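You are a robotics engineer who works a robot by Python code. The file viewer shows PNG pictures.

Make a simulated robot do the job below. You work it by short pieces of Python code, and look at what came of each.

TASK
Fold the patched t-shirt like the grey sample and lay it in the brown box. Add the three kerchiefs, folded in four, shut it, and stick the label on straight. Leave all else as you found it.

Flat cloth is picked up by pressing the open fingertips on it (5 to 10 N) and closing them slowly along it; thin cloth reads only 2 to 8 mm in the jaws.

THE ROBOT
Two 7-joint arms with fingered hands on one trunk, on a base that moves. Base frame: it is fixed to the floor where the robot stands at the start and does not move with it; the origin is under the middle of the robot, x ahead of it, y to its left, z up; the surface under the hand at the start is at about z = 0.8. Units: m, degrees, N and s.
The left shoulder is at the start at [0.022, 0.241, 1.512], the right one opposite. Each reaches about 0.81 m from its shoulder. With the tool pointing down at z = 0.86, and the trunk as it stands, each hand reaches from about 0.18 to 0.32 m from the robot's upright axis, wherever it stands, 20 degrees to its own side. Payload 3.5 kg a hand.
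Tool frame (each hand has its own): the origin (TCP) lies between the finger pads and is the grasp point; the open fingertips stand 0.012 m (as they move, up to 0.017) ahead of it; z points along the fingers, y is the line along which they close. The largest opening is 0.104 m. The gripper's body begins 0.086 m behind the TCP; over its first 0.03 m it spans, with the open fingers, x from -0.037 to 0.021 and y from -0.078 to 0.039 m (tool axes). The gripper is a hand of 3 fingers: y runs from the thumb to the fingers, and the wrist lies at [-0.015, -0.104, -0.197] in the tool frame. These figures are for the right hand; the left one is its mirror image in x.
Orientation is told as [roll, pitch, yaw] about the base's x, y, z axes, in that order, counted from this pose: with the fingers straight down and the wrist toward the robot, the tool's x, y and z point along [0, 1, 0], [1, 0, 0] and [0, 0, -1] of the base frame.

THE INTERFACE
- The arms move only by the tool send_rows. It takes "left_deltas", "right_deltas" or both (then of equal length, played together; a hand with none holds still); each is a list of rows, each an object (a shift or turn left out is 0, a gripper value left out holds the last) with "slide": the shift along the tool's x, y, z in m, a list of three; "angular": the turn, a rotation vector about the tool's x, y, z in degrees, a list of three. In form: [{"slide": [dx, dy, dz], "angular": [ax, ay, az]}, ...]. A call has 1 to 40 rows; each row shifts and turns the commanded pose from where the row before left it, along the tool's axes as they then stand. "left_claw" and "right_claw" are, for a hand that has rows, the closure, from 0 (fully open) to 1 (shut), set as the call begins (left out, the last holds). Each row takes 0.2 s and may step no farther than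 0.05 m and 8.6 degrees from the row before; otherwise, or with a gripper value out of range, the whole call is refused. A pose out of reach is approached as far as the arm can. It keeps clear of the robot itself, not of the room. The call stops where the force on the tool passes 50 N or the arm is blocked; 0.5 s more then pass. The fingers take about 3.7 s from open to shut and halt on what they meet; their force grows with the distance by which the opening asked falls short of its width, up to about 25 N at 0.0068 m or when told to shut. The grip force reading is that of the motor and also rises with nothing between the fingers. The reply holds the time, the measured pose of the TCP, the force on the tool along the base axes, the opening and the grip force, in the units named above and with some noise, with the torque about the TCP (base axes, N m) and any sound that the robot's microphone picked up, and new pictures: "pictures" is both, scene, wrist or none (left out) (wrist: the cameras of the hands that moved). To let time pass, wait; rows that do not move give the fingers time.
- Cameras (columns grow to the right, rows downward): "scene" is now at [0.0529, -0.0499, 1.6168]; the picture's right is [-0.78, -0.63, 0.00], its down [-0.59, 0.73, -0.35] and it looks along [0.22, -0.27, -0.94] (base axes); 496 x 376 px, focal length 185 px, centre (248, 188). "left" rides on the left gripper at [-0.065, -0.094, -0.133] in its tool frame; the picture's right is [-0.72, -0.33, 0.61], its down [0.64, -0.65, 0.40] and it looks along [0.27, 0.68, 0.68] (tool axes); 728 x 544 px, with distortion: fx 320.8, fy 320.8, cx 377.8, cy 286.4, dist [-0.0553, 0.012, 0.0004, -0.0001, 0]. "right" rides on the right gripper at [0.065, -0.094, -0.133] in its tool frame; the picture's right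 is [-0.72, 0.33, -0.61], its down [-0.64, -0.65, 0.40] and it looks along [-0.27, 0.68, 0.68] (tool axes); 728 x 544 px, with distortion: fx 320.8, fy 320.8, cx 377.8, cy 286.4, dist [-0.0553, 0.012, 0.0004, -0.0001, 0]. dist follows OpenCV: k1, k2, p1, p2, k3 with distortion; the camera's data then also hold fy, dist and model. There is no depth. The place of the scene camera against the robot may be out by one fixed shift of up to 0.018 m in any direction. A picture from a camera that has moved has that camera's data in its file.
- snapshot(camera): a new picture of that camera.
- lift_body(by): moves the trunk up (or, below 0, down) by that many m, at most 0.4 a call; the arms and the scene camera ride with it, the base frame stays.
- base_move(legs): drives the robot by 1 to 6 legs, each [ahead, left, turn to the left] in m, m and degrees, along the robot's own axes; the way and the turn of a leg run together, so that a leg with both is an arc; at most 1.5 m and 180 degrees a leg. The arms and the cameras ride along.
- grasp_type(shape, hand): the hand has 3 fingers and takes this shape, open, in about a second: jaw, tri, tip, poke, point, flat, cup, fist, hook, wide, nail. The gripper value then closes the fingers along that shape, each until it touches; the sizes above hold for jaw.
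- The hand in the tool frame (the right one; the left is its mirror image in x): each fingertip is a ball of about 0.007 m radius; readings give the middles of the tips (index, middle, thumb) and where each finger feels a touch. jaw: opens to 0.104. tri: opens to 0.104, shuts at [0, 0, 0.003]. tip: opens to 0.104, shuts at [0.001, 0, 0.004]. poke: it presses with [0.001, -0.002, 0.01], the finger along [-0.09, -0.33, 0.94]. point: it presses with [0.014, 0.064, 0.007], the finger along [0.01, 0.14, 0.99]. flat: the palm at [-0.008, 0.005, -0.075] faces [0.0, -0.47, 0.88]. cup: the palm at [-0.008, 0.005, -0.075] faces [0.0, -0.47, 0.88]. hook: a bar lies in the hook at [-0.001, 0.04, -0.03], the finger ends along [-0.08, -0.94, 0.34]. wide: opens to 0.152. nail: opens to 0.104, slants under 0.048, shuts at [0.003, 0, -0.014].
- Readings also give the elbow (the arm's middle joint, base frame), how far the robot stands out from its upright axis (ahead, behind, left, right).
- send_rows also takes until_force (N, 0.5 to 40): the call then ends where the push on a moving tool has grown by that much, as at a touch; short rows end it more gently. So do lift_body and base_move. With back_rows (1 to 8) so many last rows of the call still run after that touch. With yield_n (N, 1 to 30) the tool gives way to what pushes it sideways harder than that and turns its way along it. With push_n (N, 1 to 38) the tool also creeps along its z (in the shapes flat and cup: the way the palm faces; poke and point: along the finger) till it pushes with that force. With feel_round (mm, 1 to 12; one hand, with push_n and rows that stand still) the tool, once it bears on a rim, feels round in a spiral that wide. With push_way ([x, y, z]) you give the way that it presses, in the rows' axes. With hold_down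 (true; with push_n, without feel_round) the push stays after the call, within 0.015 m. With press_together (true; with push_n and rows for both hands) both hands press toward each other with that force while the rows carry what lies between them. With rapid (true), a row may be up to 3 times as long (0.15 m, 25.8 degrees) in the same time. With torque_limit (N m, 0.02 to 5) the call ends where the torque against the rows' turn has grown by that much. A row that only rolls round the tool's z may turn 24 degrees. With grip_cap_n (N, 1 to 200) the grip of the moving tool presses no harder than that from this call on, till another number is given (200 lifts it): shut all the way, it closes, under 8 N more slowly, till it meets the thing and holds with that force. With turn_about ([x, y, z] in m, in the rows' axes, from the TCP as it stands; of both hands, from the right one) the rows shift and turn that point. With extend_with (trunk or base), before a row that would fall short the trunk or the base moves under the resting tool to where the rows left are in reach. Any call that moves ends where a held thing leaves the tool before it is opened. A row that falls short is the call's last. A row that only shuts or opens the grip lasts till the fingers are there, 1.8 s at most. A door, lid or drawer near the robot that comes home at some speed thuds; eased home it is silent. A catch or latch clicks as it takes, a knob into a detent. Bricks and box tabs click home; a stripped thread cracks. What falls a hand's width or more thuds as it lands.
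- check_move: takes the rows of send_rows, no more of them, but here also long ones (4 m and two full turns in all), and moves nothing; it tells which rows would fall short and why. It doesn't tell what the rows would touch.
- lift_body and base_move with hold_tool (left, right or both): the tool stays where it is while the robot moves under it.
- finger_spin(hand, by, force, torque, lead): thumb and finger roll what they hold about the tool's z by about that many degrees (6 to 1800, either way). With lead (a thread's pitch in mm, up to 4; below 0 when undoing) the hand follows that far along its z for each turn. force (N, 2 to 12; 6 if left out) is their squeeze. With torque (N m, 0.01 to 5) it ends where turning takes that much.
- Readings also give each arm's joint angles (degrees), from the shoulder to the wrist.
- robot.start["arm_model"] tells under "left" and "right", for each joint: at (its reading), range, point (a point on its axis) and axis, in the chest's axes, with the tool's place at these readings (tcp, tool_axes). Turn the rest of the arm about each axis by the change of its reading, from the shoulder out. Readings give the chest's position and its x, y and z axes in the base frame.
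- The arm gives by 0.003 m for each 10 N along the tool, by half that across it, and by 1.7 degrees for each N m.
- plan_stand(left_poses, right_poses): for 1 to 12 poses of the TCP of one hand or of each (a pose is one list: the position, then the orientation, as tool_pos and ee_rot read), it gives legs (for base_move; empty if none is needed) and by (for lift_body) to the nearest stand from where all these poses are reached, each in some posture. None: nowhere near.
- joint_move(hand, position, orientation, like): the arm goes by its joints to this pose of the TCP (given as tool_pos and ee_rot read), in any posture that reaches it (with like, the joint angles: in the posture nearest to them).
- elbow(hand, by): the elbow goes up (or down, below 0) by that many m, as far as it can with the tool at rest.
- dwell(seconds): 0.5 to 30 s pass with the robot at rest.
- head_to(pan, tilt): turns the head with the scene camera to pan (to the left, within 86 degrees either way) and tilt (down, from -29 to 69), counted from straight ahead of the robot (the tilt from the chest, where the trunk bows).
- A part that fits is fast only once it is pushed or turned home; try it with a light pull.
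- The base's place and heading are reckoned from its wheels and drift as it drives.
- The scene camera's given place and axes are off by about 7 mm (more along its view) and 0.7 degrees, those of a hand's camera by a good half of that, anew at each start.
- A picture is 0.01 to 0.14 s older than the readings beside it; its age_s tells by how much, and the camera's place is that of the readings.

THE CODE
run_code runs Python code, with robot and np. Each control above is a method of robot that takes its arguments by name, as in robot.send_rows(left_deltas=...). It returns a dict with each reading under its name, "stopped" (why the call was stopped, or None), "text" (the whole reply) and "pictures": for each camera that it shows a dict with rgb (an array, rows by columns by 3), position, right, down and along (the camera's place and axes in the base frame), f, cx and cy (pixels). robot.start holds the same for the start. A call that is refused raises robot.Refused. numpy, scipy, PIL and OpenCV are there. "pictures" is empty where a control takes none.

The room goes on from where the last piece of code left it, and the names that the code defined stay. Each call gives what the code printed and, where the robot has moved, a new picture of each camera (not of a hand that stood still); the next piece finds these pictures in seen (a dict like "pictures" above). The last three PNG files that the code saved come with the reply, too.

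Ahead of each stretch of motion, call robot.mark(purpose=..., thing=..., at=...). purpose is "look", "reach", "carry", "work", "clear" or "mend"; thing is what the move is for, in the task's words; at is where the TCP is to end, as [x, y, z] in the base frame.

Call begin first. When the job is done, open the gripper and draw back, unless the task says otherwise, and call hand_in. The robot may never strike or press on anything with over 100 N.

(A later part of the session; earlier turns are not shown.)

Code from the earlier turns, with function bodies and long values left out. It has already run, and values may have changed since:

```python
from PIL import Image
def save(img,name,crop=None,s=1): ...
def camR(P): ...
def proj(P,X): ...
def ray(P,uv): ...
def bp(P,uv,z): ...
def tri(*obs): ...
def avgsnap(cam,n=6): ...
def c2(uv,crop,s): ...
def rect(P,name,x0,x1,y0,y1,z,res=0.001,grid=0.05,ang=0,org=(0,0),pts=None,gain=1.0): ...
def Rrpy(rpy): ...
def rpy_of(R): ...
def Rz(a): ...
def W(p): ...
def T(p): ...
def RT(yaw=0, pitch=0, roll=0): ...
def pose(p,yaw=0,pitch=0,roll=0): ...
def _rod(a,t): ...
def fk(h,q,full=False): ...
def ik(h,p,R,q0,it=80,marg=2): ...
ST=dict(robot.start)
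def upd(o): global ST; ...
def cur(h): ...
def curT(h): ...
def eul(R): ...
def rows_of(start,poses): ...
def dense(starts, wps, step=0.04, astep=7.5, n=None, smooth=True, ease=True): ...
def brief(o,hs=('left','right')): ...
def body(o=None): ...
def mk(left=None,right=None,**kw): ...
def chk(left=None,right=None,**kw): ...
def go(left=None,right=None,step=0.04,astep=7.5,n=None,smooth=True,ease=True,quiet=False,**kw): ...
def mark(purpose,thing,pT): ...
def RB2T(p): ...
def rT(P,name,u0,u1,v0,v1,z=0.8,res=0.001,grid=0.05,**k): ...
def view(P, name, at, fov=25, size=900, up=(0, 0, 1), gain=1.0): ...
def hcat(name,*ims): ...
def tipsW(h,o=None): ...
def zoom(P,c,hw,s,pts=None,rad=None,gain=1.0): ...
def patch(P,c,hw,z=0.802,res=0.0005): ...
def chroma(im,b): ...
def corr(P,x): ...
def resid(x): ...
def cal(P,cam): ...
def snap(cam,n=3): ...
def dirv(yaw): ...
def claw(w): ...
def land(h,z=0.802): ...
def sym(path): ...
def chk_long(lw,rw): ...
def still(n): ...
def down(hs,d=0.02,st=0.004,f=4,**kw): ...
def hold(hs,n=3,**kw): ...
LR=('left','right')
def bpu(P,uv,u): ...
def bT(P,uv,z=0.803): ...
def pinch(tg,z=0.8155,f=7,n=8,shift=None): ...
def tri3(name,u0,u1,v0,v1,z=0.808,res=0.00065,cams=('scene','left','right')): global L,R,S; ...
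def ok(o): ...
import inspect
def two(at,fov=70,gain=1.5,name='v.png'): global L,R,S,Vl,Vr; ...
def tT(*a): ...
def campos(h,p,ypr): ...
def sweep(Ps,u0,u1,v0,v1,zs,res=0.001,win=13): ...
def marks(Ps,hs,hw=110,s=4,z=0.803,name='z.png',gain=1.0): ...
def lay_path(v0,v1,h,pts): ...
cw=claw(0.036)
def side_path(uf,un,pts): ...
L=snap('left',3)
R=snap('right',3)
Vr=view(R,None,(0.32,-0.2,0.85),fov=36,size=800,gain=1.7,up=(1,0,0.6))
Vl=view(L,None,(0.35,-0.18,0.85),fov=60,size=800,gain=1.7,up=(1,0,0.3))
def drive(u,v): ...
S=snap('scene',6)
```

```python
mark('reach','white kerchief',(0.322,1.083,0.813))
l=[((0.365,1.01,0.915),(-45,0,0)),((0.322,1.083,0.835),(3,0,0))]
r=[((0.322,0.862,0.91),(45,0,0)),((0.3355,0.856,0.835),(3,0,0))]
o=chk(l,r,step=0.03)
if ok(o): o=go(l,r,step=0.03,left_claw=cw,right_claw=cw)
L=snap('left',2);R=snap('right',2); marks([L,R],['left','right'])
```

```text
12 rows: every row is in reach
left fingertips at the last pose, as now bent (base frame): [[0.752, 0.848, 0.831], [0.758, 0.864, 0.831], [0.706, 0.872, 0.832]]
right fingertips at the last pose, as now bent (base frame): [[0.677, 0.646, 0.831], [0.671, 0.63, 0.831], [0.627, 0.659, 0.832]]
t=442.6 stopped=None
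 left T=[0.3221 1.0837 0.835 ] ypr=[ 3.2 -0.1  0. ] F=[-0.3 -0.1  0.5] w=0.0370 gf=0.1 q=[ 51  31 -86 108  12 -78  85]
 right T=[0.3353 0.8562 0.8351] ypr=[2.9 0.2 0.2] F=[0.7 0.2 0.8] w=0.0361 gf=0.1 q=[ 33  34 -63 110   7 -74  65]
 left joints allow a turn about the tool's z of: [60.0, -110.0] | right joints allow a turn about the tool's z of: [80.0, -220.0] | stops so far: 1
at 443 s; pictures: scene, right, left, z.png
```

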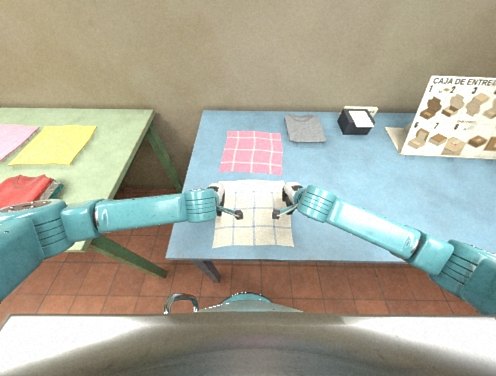

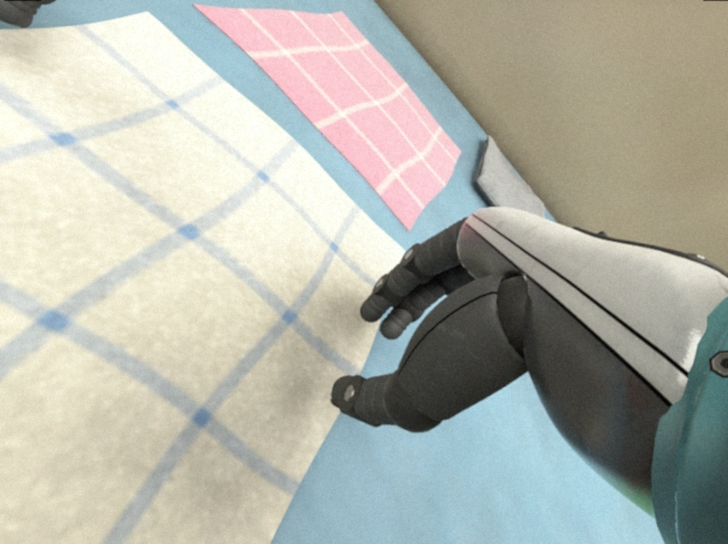

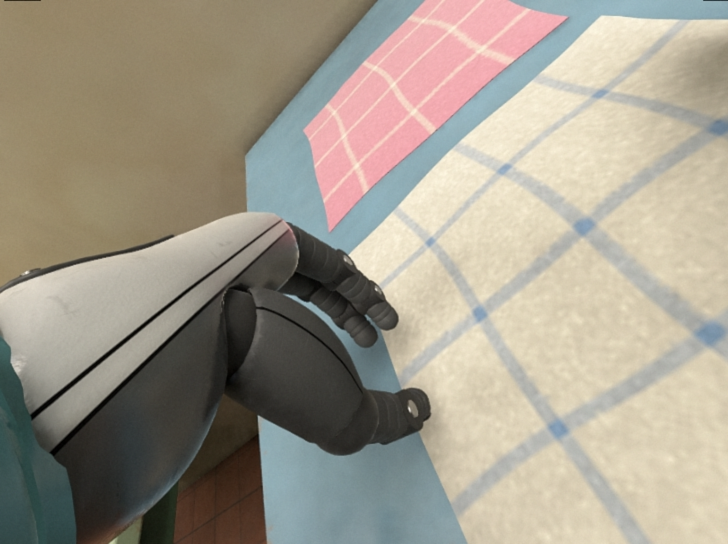

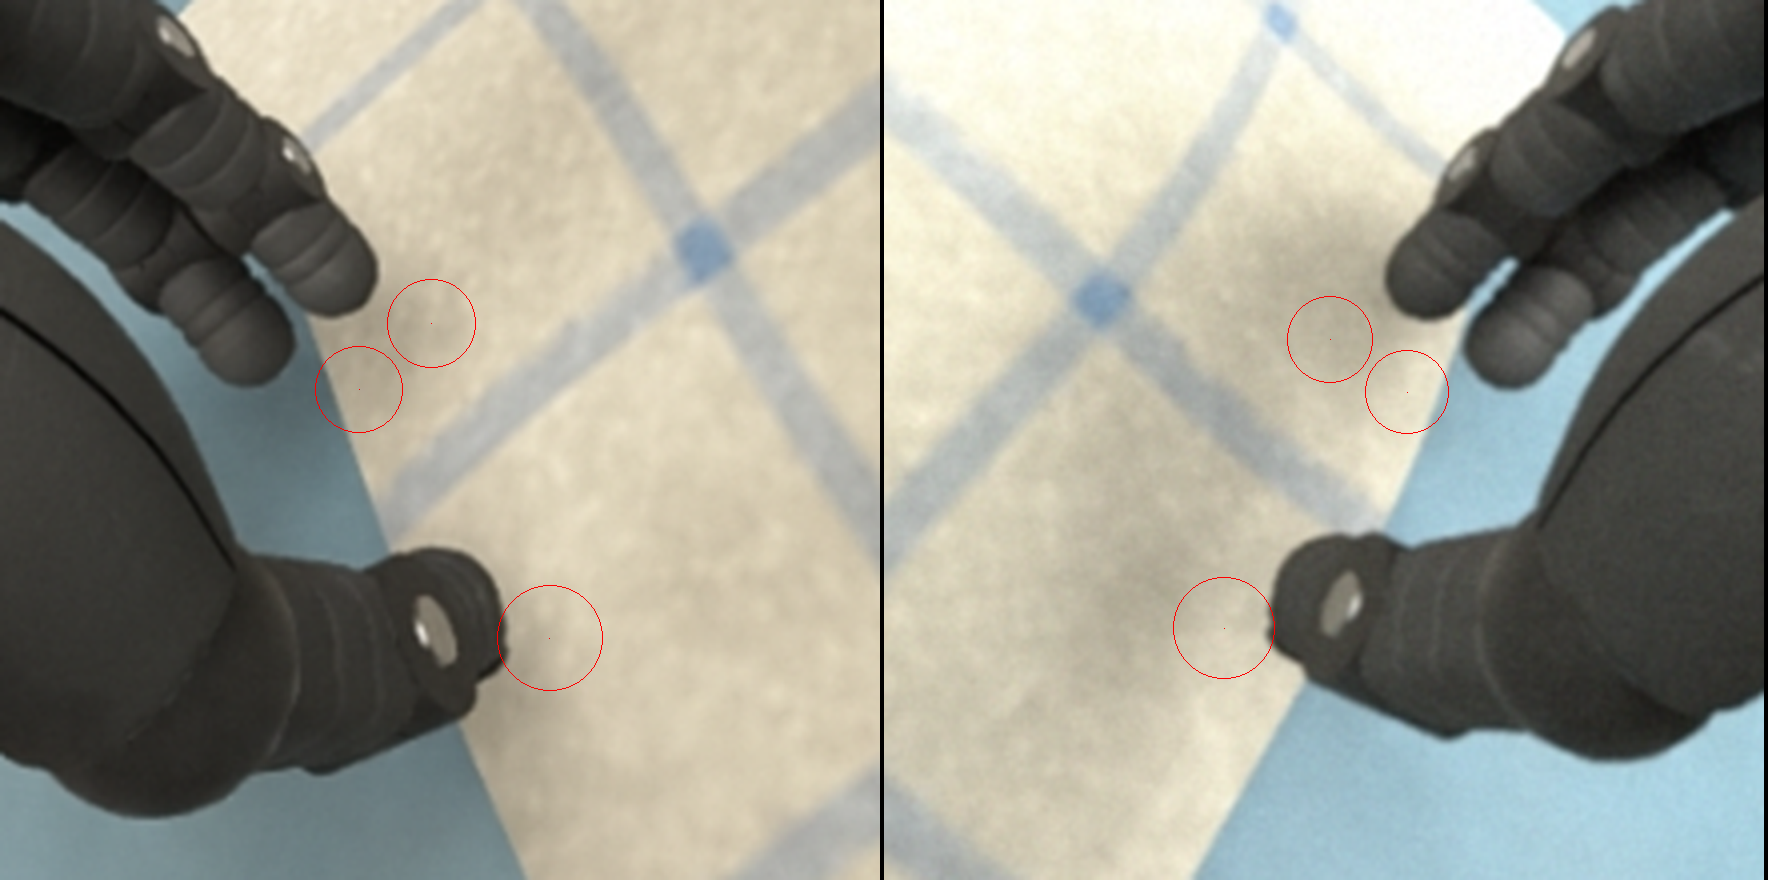

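```python
o=go([((0.3225,1.082,0.82),None)],[((0.336,0.856,0.82),None)],step=0.014,left_claw=cw,right_claw=cw,quiet=True)
o=pinch({'left':None,'right':None},z=0.8145,f=7,n=8,shift={'left':(0,-0.003),'right':(0,0.003)})
if o['right_finger_force']>15 and o['left_finger_force']>15:
    mark('work','white kerchief',(0.262,1.082,0.96))
    vc=0.97
    l,r=sym([(0.325,0.111,0.87,1,0,0),(0.305,0.1125,0.935,0,2,0),(0.262,0.1125,0.96,0,5,0)])
    o=go(l,r,step=0.018,left_claw=1,right_claw=1)
two((0.26,0.97,0.885),fov=90,gain=1.0)
Vs=view(S,'t.png',(0.26,0.97,0.885),fov=40,size=800,gain=0.9)
```

```text
pressed [('left', 0.8122, 8.9, 0.0356), ('right', 0.8124, 5.1, 0.0364)]
t=447.4 stopped=None
 left T=[0.3229 1.0782 0.8125] ypr=[ 3.1 -0.   0. ] F=[ 0.1 -0.6  6.3] w=0.0000 gf=24.9 q=[ 49  29 -87 103   9 -75  86]
 right T=[0.3363 0.8605 0.8137] ypr=[3.1 0.3 0.3] F=[-0.7  0.4  7.8] w=0.0000 gf=22.7 q=[ 32  33 -64 106   5 -71  66]
 left_mean force: [0.51, 0.0, 7.06] | right_mean force: [-0.81, 0.05, 7.48] | left joints allow a turn about the tool's z of: [70.0, -140.0] | right joints allow a turn about the tool's z of: [90.0, -210.0] | stops so far: 1
t=450.6 stopped=None
 left T=[0.261  1.083  0.9574] ypr=[-0.2  4.6 -0.3] F=[0.2 0.2 0. ] w=0.0000 gf=2.9 q=[  56   36  -82  137   14 -100   85]
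 right T=[0.2623 0.8578 0.9572] ypr=[-0.1  4.6 -0.3] F=[ 0.8 -0.2  0.3] w=0.0000 gf=3.1 q=[  34   36  -61  140    4 -104   69]
 left joints allow a turn about the tool's z of: [270.0, -20.0] | right joints allow a turn about the tool's z of: [10.0, -280.0] | stops so far: 1
at 451 s; pictures: scene, right, left, v.png, t.png
```

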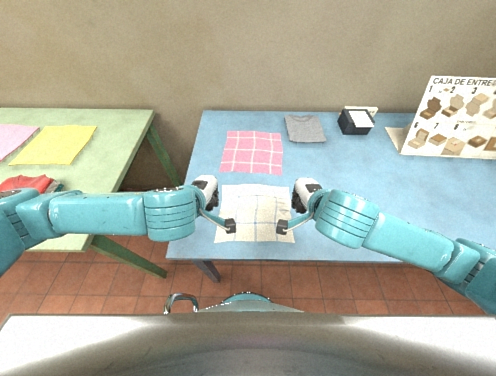

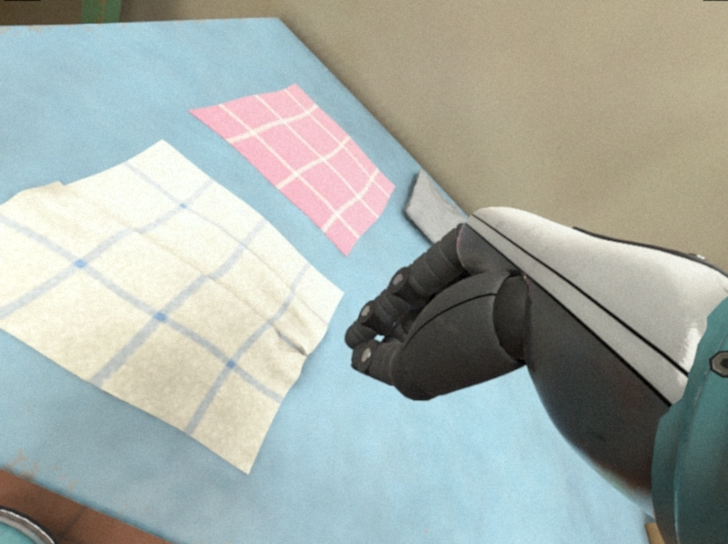

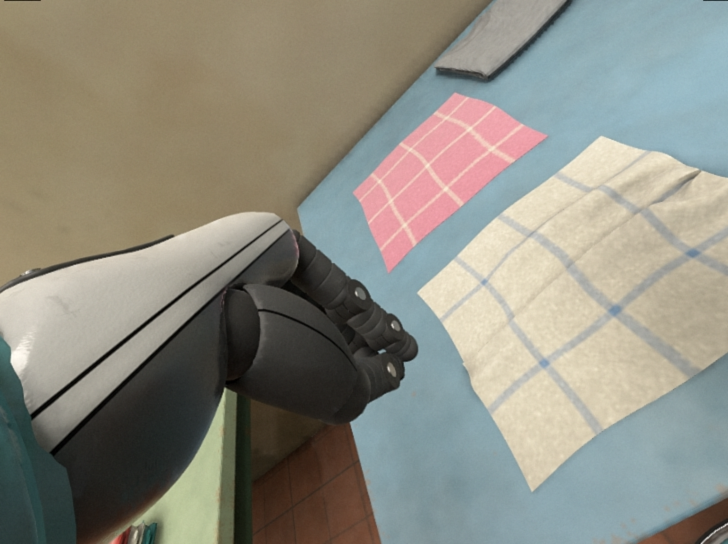

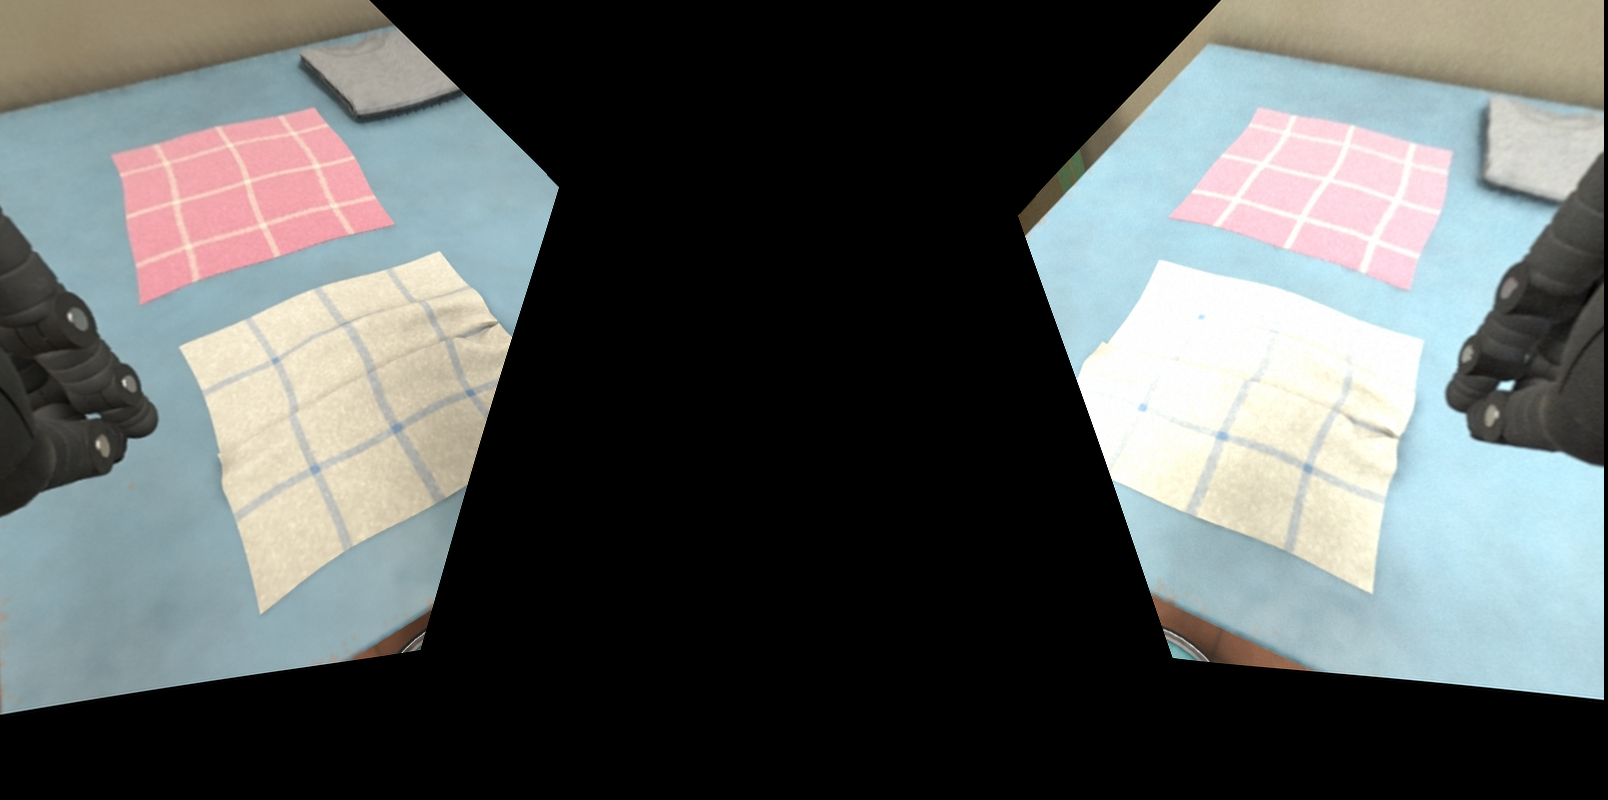

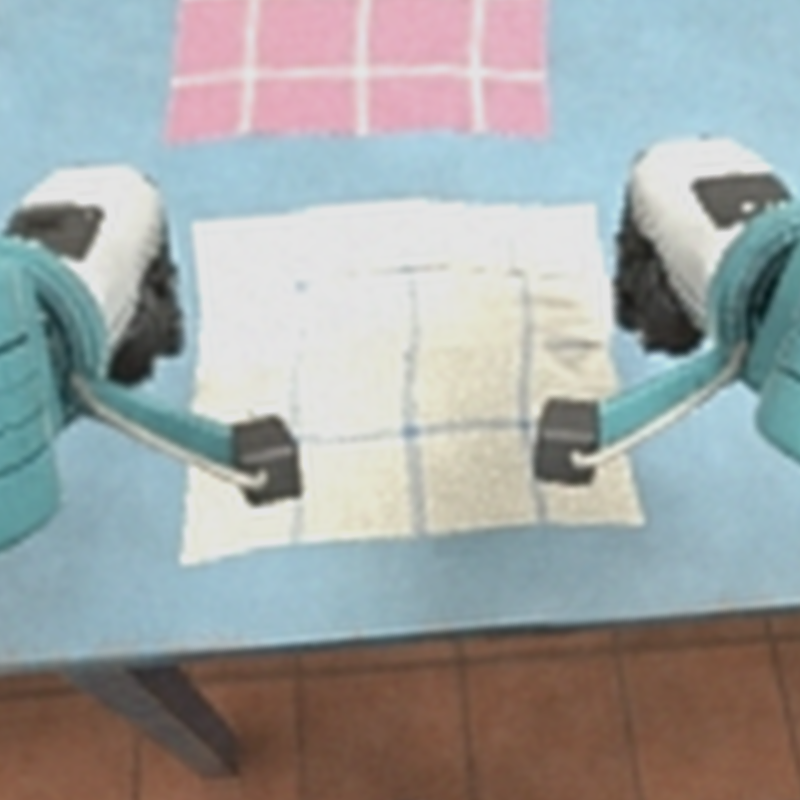

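```python
L=snap('left',4);R=snap('right',4);S=snap('scene',4)
ims=[]
for P,g in ((L,0.8),(R,0.7)):
    rT(P,'t.png',0.18,0.48,0.80,1.14,z=0.803,res=0.0004,gain=g); ims.append(np.array(Image.open('t.png')))
hcat('t.png',*ims)
us,vs,Z,C=sweep([L,R],0.22,0.44,0.86,1.09,np.arange(0.796,0.83,0.001),win=7)
print('v',np.round(vs[5::20],3))
for i in range(5,len(us),8): print(round(us[i],3),np.where(C[i,5::20]>0.4,np.round((Z[i,5::20]-0.801)*1000),-9).astype(int))
```

```text
v [1.085 1.065 1.045 1.025 1.005 0.985 0.965 0.945 0.925 0.905 0.885 0.865]
0.435 [-2 -2 -1 13  5  7  1  6  3  0 -1 -2]
0.427 [ 2 18 19  3 18 21  1  9  6  4  2  1]
0.419 [ 6 26 24  4 20 25  1 17 14 28 11 24]
0.411 [ 3 28 25  3 25 28  1 24 21  2  1 28]
0.403 [ 3 28 28  2 28 -5  1 -1 28  0 28 28]
0.395 [ 3 -5 -5  3  1  4  3  4  2 -5  0 -5]
0.387 [ 3  2  1  2  6 10  6  9  6  2  4 -3]
0.379 [ 3  5  5  3 10 18  7 10  9  9 10  0]
0.371 [ 3 14 19  4 16 25  5 27 25 15 13  8]
0.363 [ 3 16 27  6 22 28  3  2  4  8  7 13]
0.355 [ 3 22 28  4 28  0  2  1  2 12  2 24]
0.347 [ 3 -9 -9  4 -1  1  2  2  2  1  3 -5]
0.339 [ 3  4 -9  3  3  2  4  6  4  5  5  9]
0.331 [ 3  2  2  3  6  6  8  8  9 11 12  8]
0.323 [ 3  3  6  7  8 18 10 10  9 12 15 18]
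0.315 [ 1  5  7  9 21 27  5  5 28 11 14 28]
0.307 [14  7  8  9  7  3  3  2  3  7  8 11]
0.299 [15 11  9  7  3  3  2  2  2  5  5 -9]
0.291 [15  9  4  5  2  2  3  3  4  2  1 -3]
0.283 [-9  2  2  3  1  3  4  4  5  2 -5 -9]
0.275 [28  1  3  3  2  3  3  5  4  2 -9 -9]
0.267 [-9 -9  4  3  3  3  2  3  2  2 -9 -9]
0.259 [-9 -9 -9  3 28  2  2  2  2 -9 -9 -9]
0.251 [-9 10 -9  3  2  3  2  2 -9 -9 -9 -9]
0.243 [-9 -9 -9  3  3  3  2  3 -9 -9 -9 -9]
0.235 [-9 -9 -9 -9  2  3  3  3 -9 -9 -9 -9]
0.227 [-9 -9 -9 -9  3  2  3  2 -9 -9 -9 -9]
at 451 s; pictures: t.png
```

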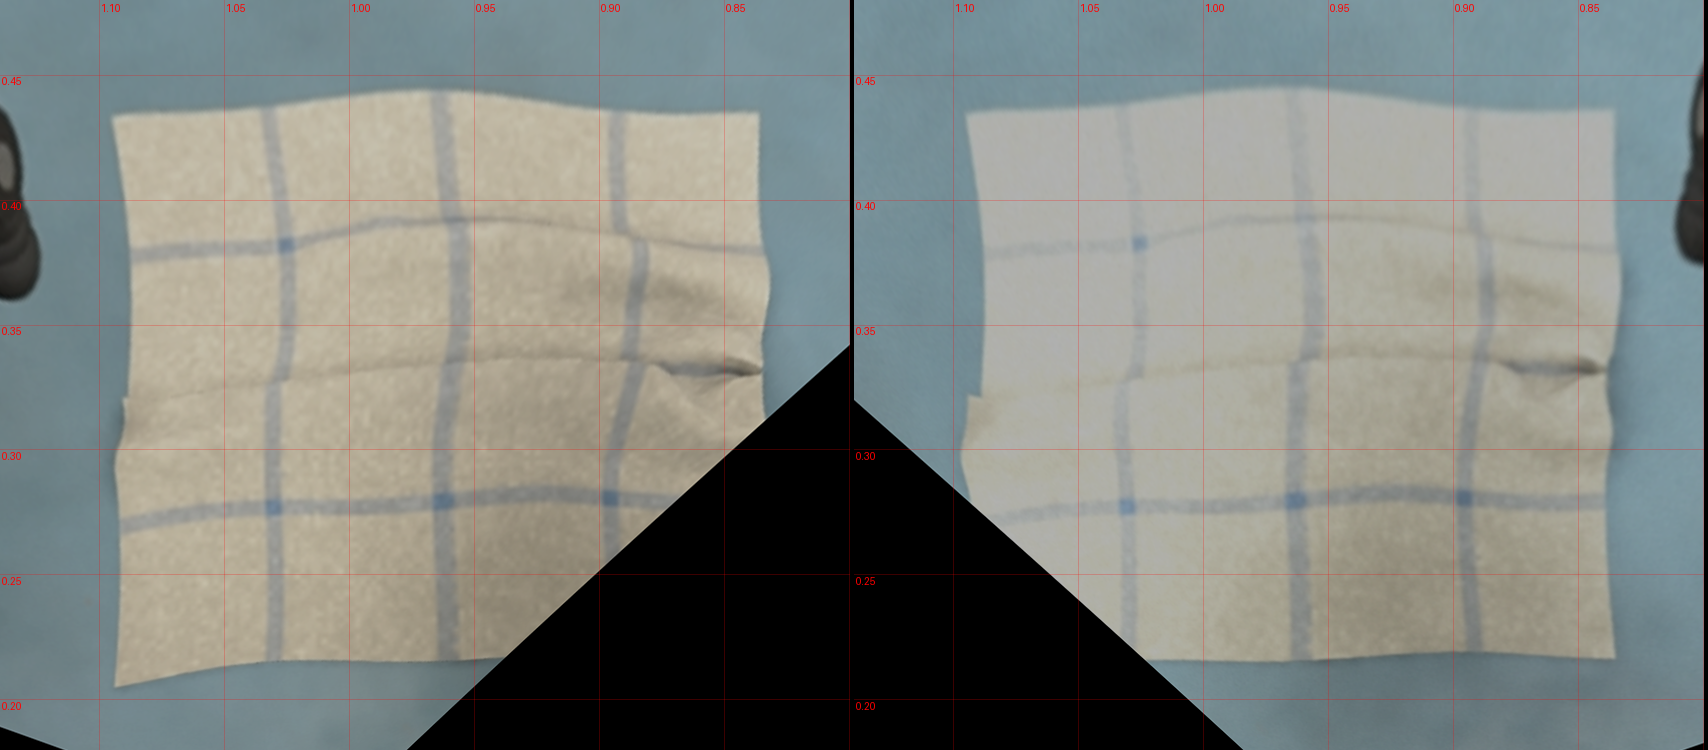

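```python
mark('mend','white kerchief',(0.32,1.071,0.813))
cw=claw(0.036)
o=go([((0.30,1.075,0.89),(1,2,0)),((0.3205,1.071,0.835),(3,0,0)),((0.3205,1.071,0.822),(3,0,0))],[((0.308,0.856,0.89),(1,2,0)),((0.332,0.856,0.835),(3,0,0)),((0.332,0.856,0.822),(3,0,0))],step=0.018,left_claw=cw,right_claw=cw)
o=pinch({'left':None,'right':None},z=0.8145,f=7,n=10,shift={'left':(0,-0.003),'right':(0,0.003)})
def up(hs,dz,st=0.005,dv=0.0,**kw):
    w={h:[(tuple(curT(h)+np.array([0,(-dv if h=='left' else dv),dz])),None)] for h in hs}
    return go(w.get('left'),w.get('right'),step=st,**{h+'_claw':1 for h in hs},**kw)
o=up(LR,0.022,dv=0.001)
two((0.325,0.965,0.82),fov=100,gain=0.9)
print(ST['left_fingertips'],ST['right_fingertips'])
```

```text
t=452.9 stopped=None
 left T=[0.3218 1.0719 0.822 ] ypr=[3.1 0.4 0.4] F=[-0.2 -0.1  0.7] w=0.0358 gf=0.0 q=[ 50  28 -87 104   9 -78  86]
 right T=[0.332  0.8563 0.8216] ypr=[ 2.9  0.2 -0.1] F=[ 1.  -0.1  1.2] w=0.0347 gf=0.1 q=[ 32  33 -63 108   5 -73  65]
 left joints allow a turn about the tool's z of: [70.0, -120.0] | right joints allow a turn about the tool's z of: [80.0, -220.0] | stops so far: 1
pressed [('left', 0.8121, 7.3, 0.0372), ('right', 0.8126, 5.4, 0.0347)]
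t=457.5 stopped=None
 left T=[0.3221 1.0677 0.8137] ypr=[3.1 0.5 0.2] F=[-0.6 -1.2  6.6] w=0.0000 gf=25.3 q=[ 49  27 -87 102   8 -77  86]
 right T=[0.3329 0.8596 0.8131] ypr=[2.9 0.4 0. ] F=[1.  0.4 6.3] w=0.0000 gf=25.0 q=[ 32  33 -64 106   5 -71  66]
 left_mean force: [-1.71, 0.74, 7.57] | right_mean force: [-0.16, 0.21, 6.62] | left joints allow a turn about the tool's z of: [70.0, -130.0] | right joints allow a turn about the tool's z of: [90.0, -210.0] | stops so far: 1
t=459.2 stopped=None
 left T=[0.322  1.0684 0.8327] ypr=[3.1 0.4 0.4] F=[-0.4 -0.1 -0.3] w=0.0000 gf=25.0 q=[ 50  28 -85 106  10 -80  85]
 right T=[0.3325 0.8596 0.8315] ypr=[ 2.9  0.3 -0.1] F=[0.4 0.3 0.3] w=0.0000 gf=24.4 q=[ 33  33 -64 109   6 -75  66]
 left joints allow a turn about the tool's z of: [70.0, -60.0] | right joints allow a turn about the tool's z of: [80.0, -220.0] | stops so far: 1
[[-0.0067, 0.0028, 0.0047], [0.0105, -0.0002, 0.0036], [0.0001, -0.0095, 0.0035]] [[0.0063, 0.0026, 0.0046], [-0.0091, 0.0037, 0.0034], [-0.0008, -0.0118, 0.0034]]
at 459 s; pictures: scene, right, left, v.png
```

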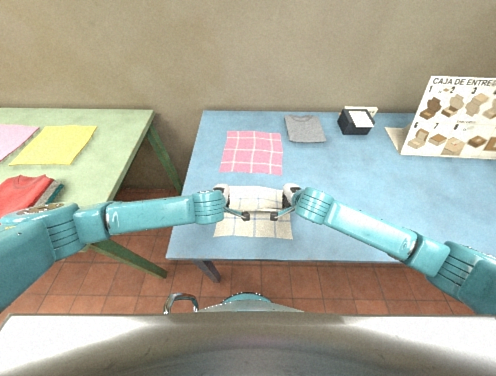

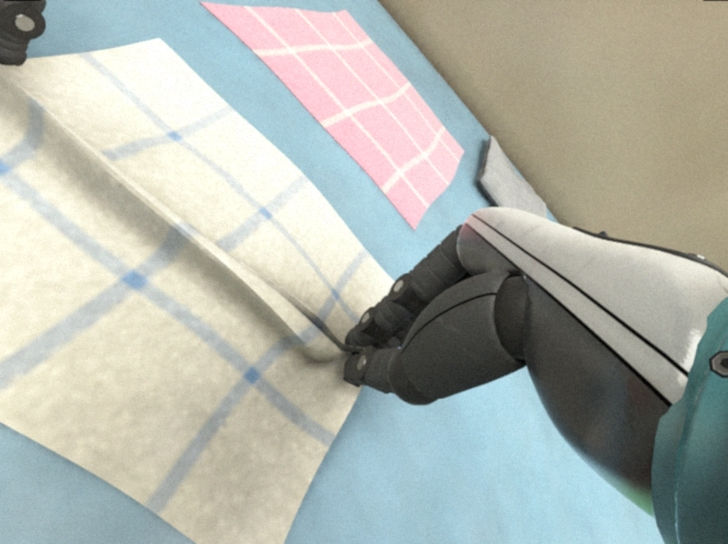

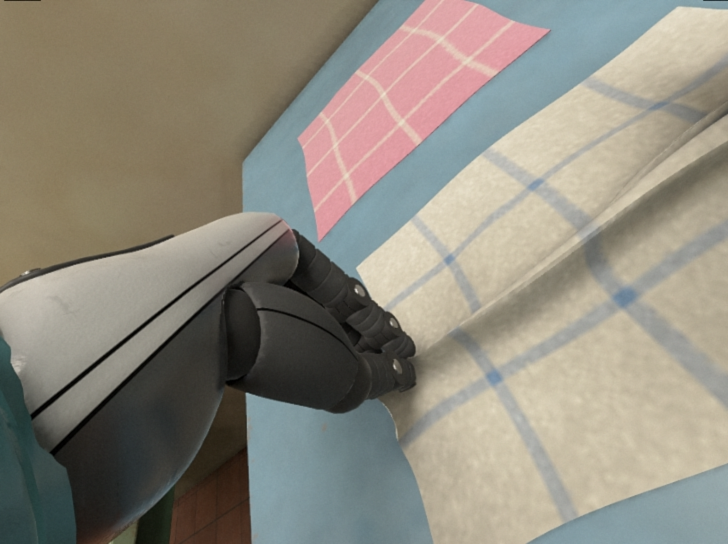

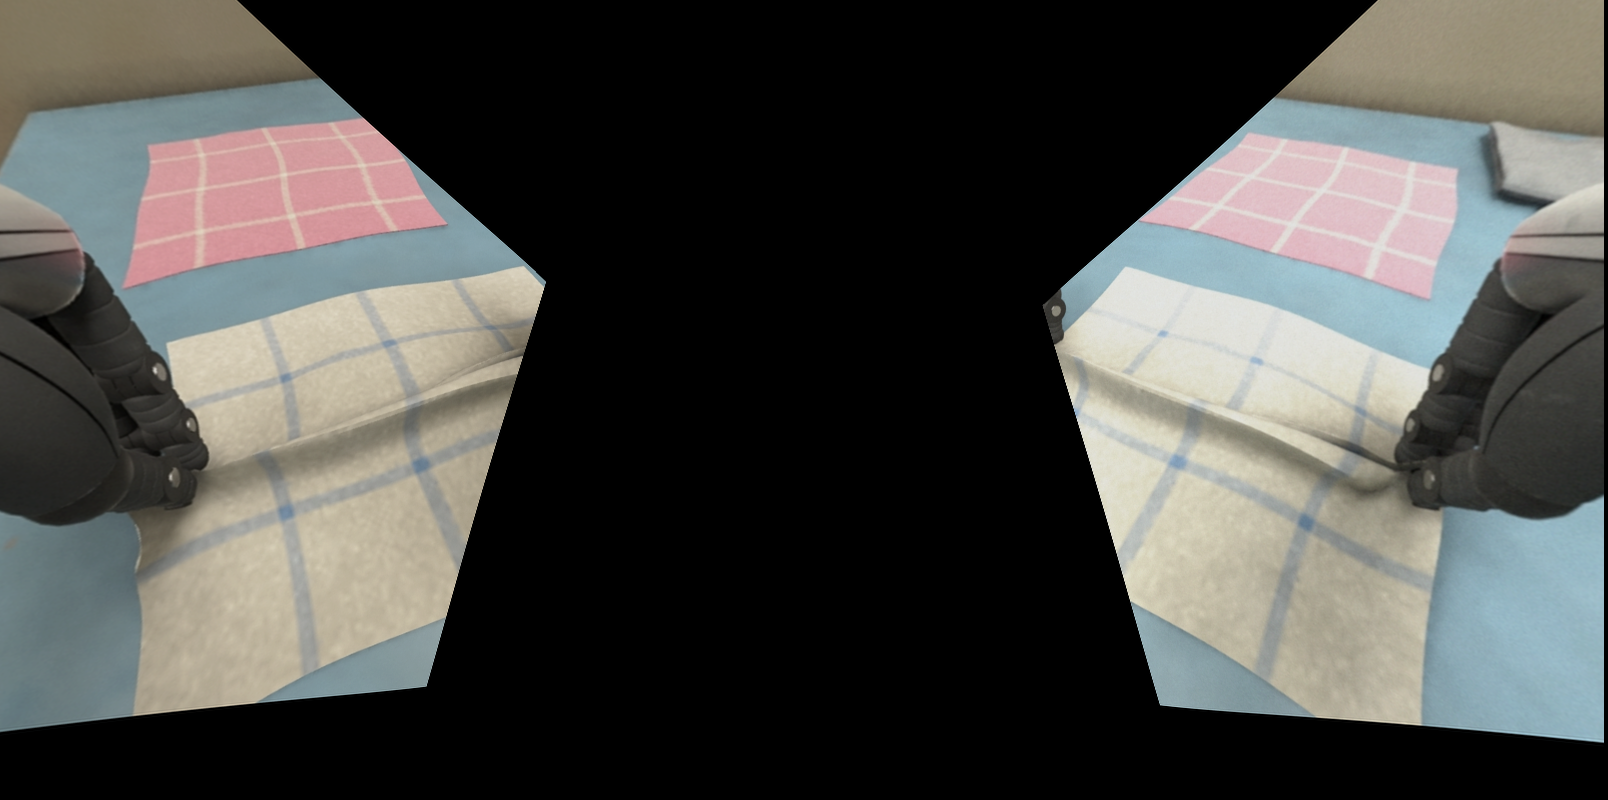

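```python
mark('work','white kerchief',(0.27,1.07,0.96))
vc=0.964
l,r=sym([(0.325,0.1045,0.88,1,0,0),(0.308,0.1045,0.935,0,2,0),(0.27,0.105,0.962,0,5,0)])
o=go(l,r,step=0.016,left_claw=1,right_claw=1)
two((0.27,0.965,0.885),fov=90,gain=0.95)
Vs=view(S,'t.png',(0.27,0.965,0.885),fov=40,size=800,gain=0.9)
```

```text
t=461.6 stopped=None
 left T=[0.2698 1.0693 0.9624] ypr=[ 0.   5.1 -0.4] F=[ 0.5 -0.8 -0.3] w=0.0000 gf=25.1 q=[  57   33  -82  134   15 -101   85]
 right T=[0.2695 0.8583 0.9626] ypr=[0.1 4.5 0.2] F=[1.  0.9 0.4] w=0.0000 gf=24.9 q=[  35   36  -60  139    7 -104   69]
 left joints allow a turn about the tool's z of: [270.0, -20.0] | right joints allow a turn about the tool's z of: [10.0, -270.0] | stops so far: 1
at 463 s; pictures: scene, right, left, v.png, t.png
```

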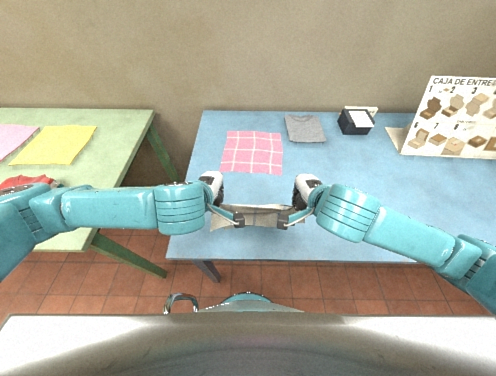

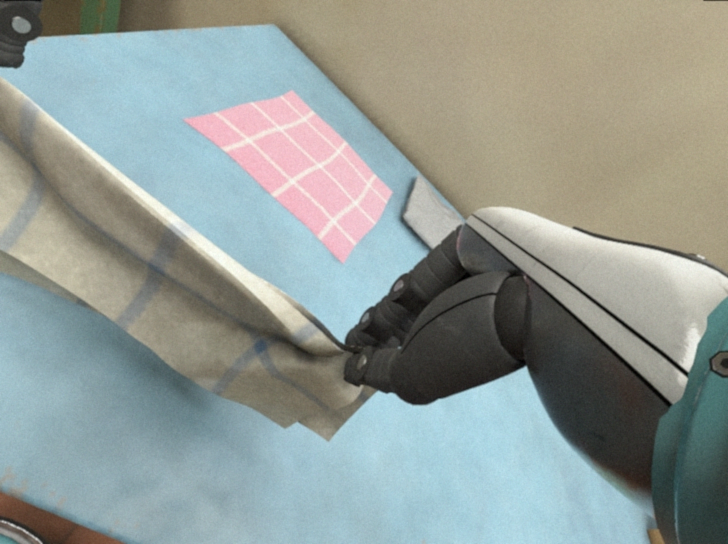

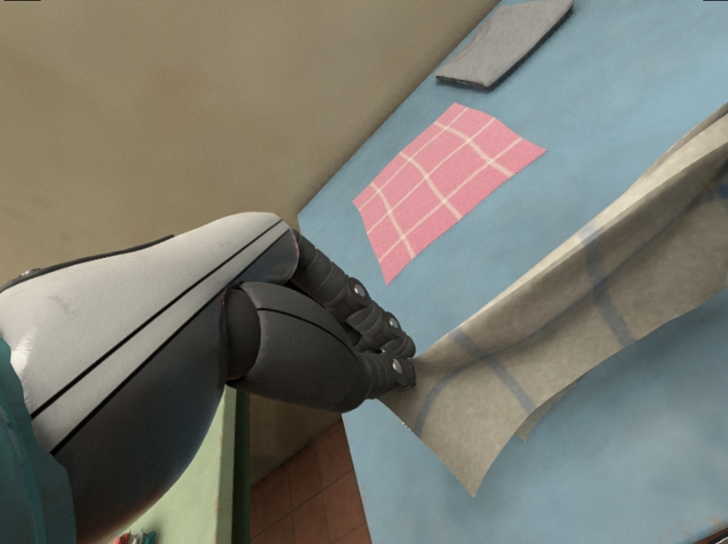

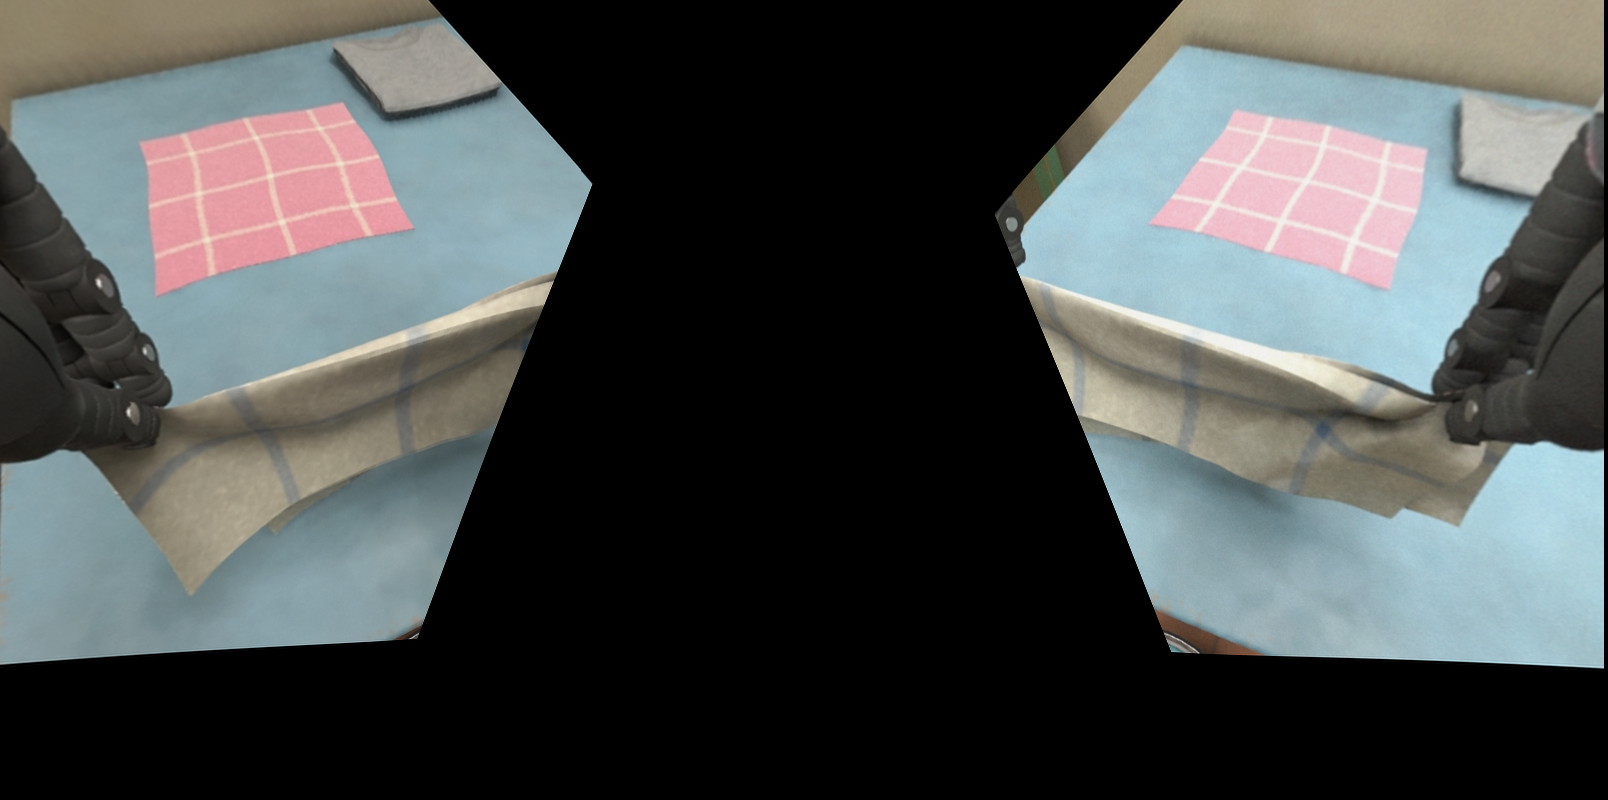

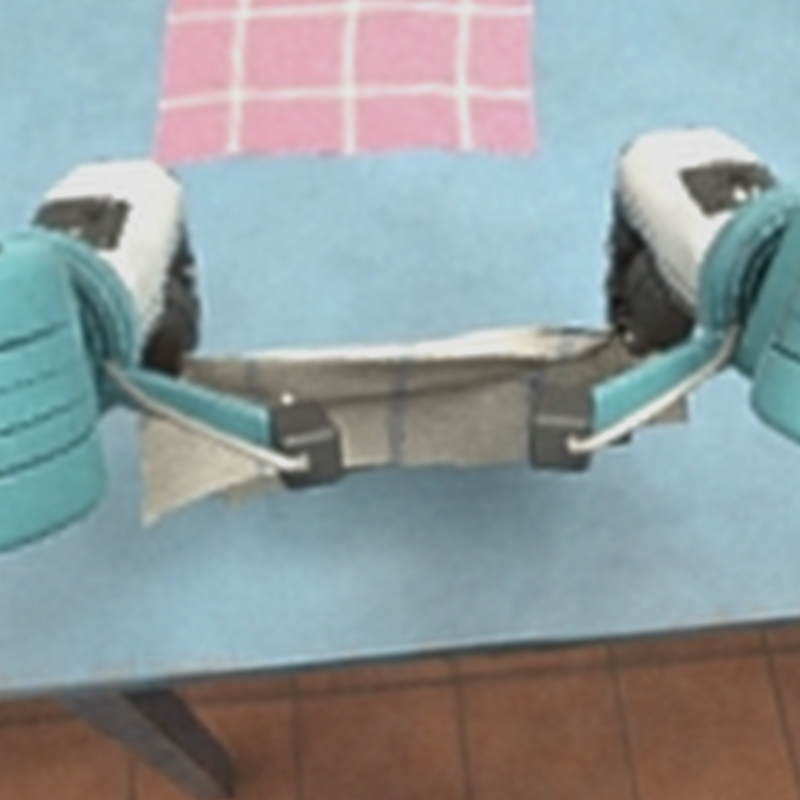

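```python
print('near L',tT((Vl,(191,595)),(Vs,(146,526))),'near R',tT((Vr,(588,517)),(Vs,(628,440))))
print('far L',tT((Vl,(275,533)),(Vs,(225,503))),'far R',tT((Vr,(656,526)),(Vs,(687,420))))
print('mid bottom',tT((Vl,(408,453)),(Vr,(380,451)),(Vs,(394,464))),'mid top',tT((Vl,(413,338)),(Vr,(388,344))),'mid line',tT((Vl,(405,389)),(Vr,(385,386))))
print('q1 bottom',tT((Vl,(296,499)),(Vr,(276,414))),'q3 line',tT((Vl,(525,346)),(Vr,(520,430))))
```

```text
near L (array([0.2179, 1.099 , 0.8639]), [array([0.5, 0.3]), array([-0.4, -0.4])]) near R (array([0.2527, 0.8427, 0.8543]), [array([ 0.1, -0.1]), array([-0.1,  0.2])])
far L (array([0.2431, 1.0631, 0.8232]), [array([-2.3, -0.3]), array([2.2, 1.2])]) far R (array([0.2551, 0.8137, 0.8696]), [array([ 0.3, -0.5]), array([-0.1,  0.5])])
mid bottom (array([0.2471, 0.9693, 0.857 ]), [array([-0.2,  2.1]), array([ 0.3, -0.7]), array([ 0.9, -1.4])]) mid top (array([0.2565, 0.9645, 0.957 ]), [array([1.1, 4. ]), array([ 1.3, -3.8])]) mid line (array([0.2569, 0.9677, 0.9198]), [array([0.3, 1.1]), array([ 0.4, -1. ])])
q1 bottom (array([0.2436, 1.0376, 0.866 ]), [array([0.2, 0.8]), array([ 0.3, -0.6])]) q3 line (array([0.2585, 0.9   , 0.9169]), [array([0.2, 0.8]), array([ 0.3, -0.8])])
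at 463 s; pictures: none, as the robot has not moved
```

```python
mark('work','white kerchief',(0.355,1.057,0.825))
l=[((0.297,1.066,0.945),(0,5,0)),((0.303,1.056,0.902),(0,3,0)),((0.335,1.056,0.856),(0,-8,0)),((0.356,1.057,0.826),(0,-16,0))]
r=[((0.272,0.858,0.945),(0,5,0)),((0.277,0.848,0.905),(0,3,0)),((0.325,0.847,0.857),(0,-8,0)),((0.356,0.848,0.826),(0,-16,0))]
o=go(l,r,step=0.013,left_claw=1,right_claw=1)
def top3(u0,u1,v0,v1,z=0.806,res=0.00055,gain=0.8,name='t.png'):
    global S,L,R
    S=snap('scene',3);L=snap('left',2);R=snap('right',2); ims=[]
    for P in (S,L,R):
        rT(P,name,u0,u1,v0,v1,z=z,res=res,gain=gain); ims.append(np.array(Image.open(name)))
    hcat(name,*ims)
top3(0.20,0.44,0.785,1.125)
```

```text
t=466.2 stopped=None
 left T=[0.3559 1.0568 0.8257] ypr=[  0.  -16.1   0.1] F=[-0.6 -0.8  1.7] w=0.0000 gf=25.2 q=[ 56  21 -80  86  35 -74  66]
 right T=[0.3568 0.8485 0.8262] ypr=[  0.  -15.8  -0.2] F=[-0.2  0.5  0.8] w=0.0000 gf=25.4 q=[ 41  28 -59  94  27 -80  55]
 left joints allow a turn about the tool's z of: [100.0, -80.0] | right joints allow a turn about the tool's z of: [100.0, -110.0] | stops so far: 1
at 466 s; pictures: scene, right, left, t.png
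```

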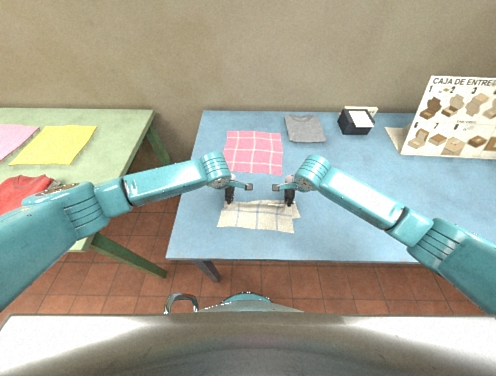

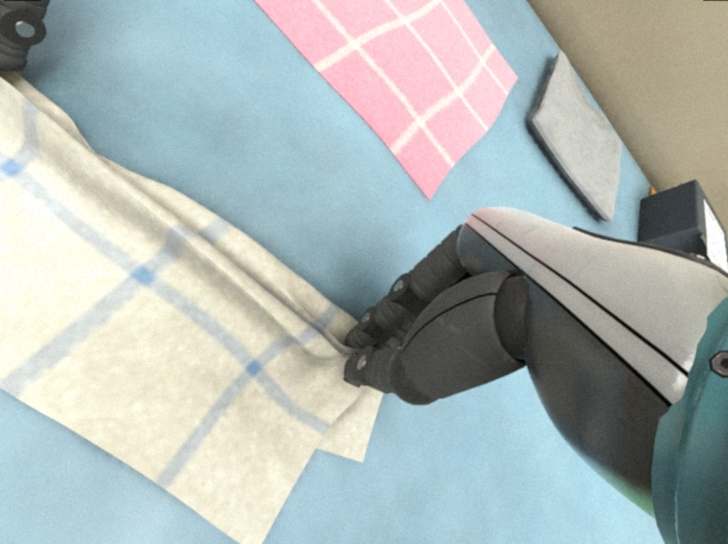

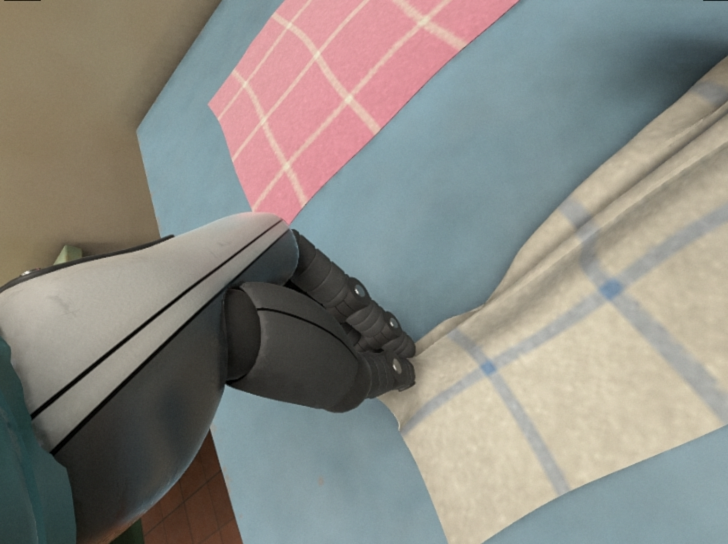

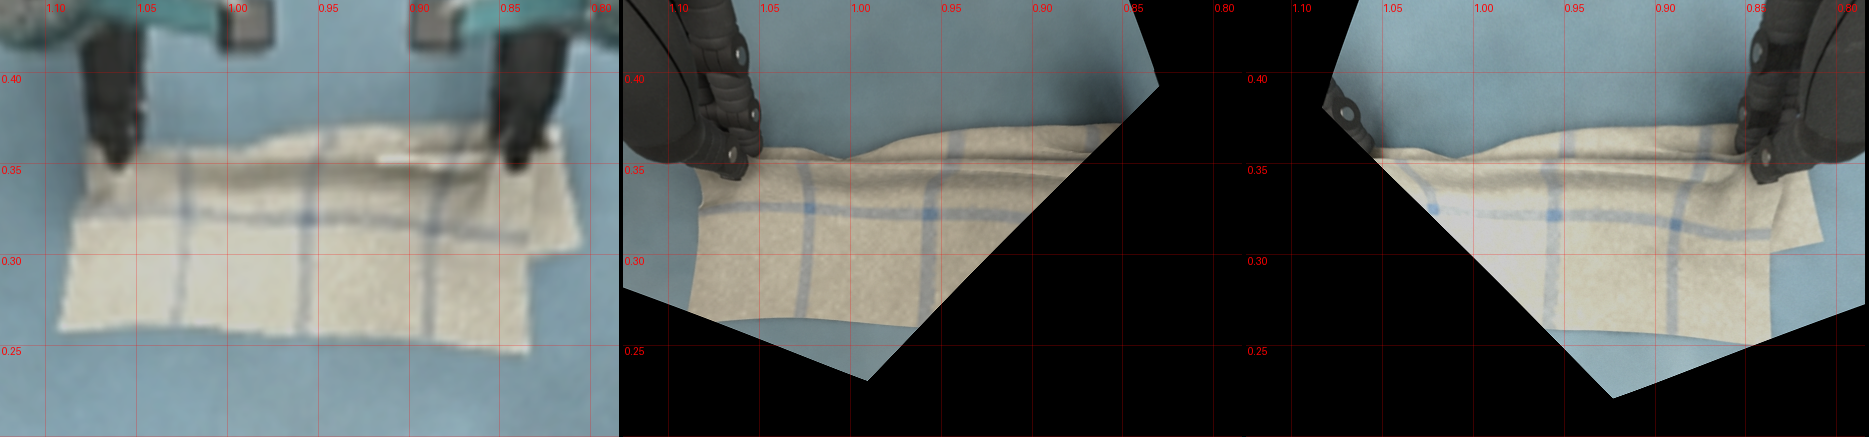

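```python
mark('work','white kerchief',(0.408,0.843,0.824))
l=[((0.366,1.047,0.825),(11,-16,0))]
r=[((0.408,0.8435,0.825),(11,-16,0))]
o=go(l,r,step=0.008,left_claw=1,right_claw=1)
top3(0.22,0.46,0.785,1.125)
```

```text
t=468.3 stopped=None
 left T=[0.3655 1.0464 0.8245] ypr=[ 11.  -16.1   0. ] F=[ 54.7 -15.2 -36.4] w=0.0000 gf=24.8 q=[ 56  17 -79  82  33 -78  76]
 right T=[0.4088 0.8431 0.8251] ypr=[ 11.1 -16.    0.3] F=[0.1 1.  0.4] w=0.0000 gf=25.3 q=[ 48  26 -60  80  36 -70  37]
 left joints allow a turn about the tool's z of: [100.0, -70.0] | right joints allow a turn about the tool's z of: [90.0, -70.0] | stops so far: 1
at 475 s; pictures: scene, right, left, t.png
```

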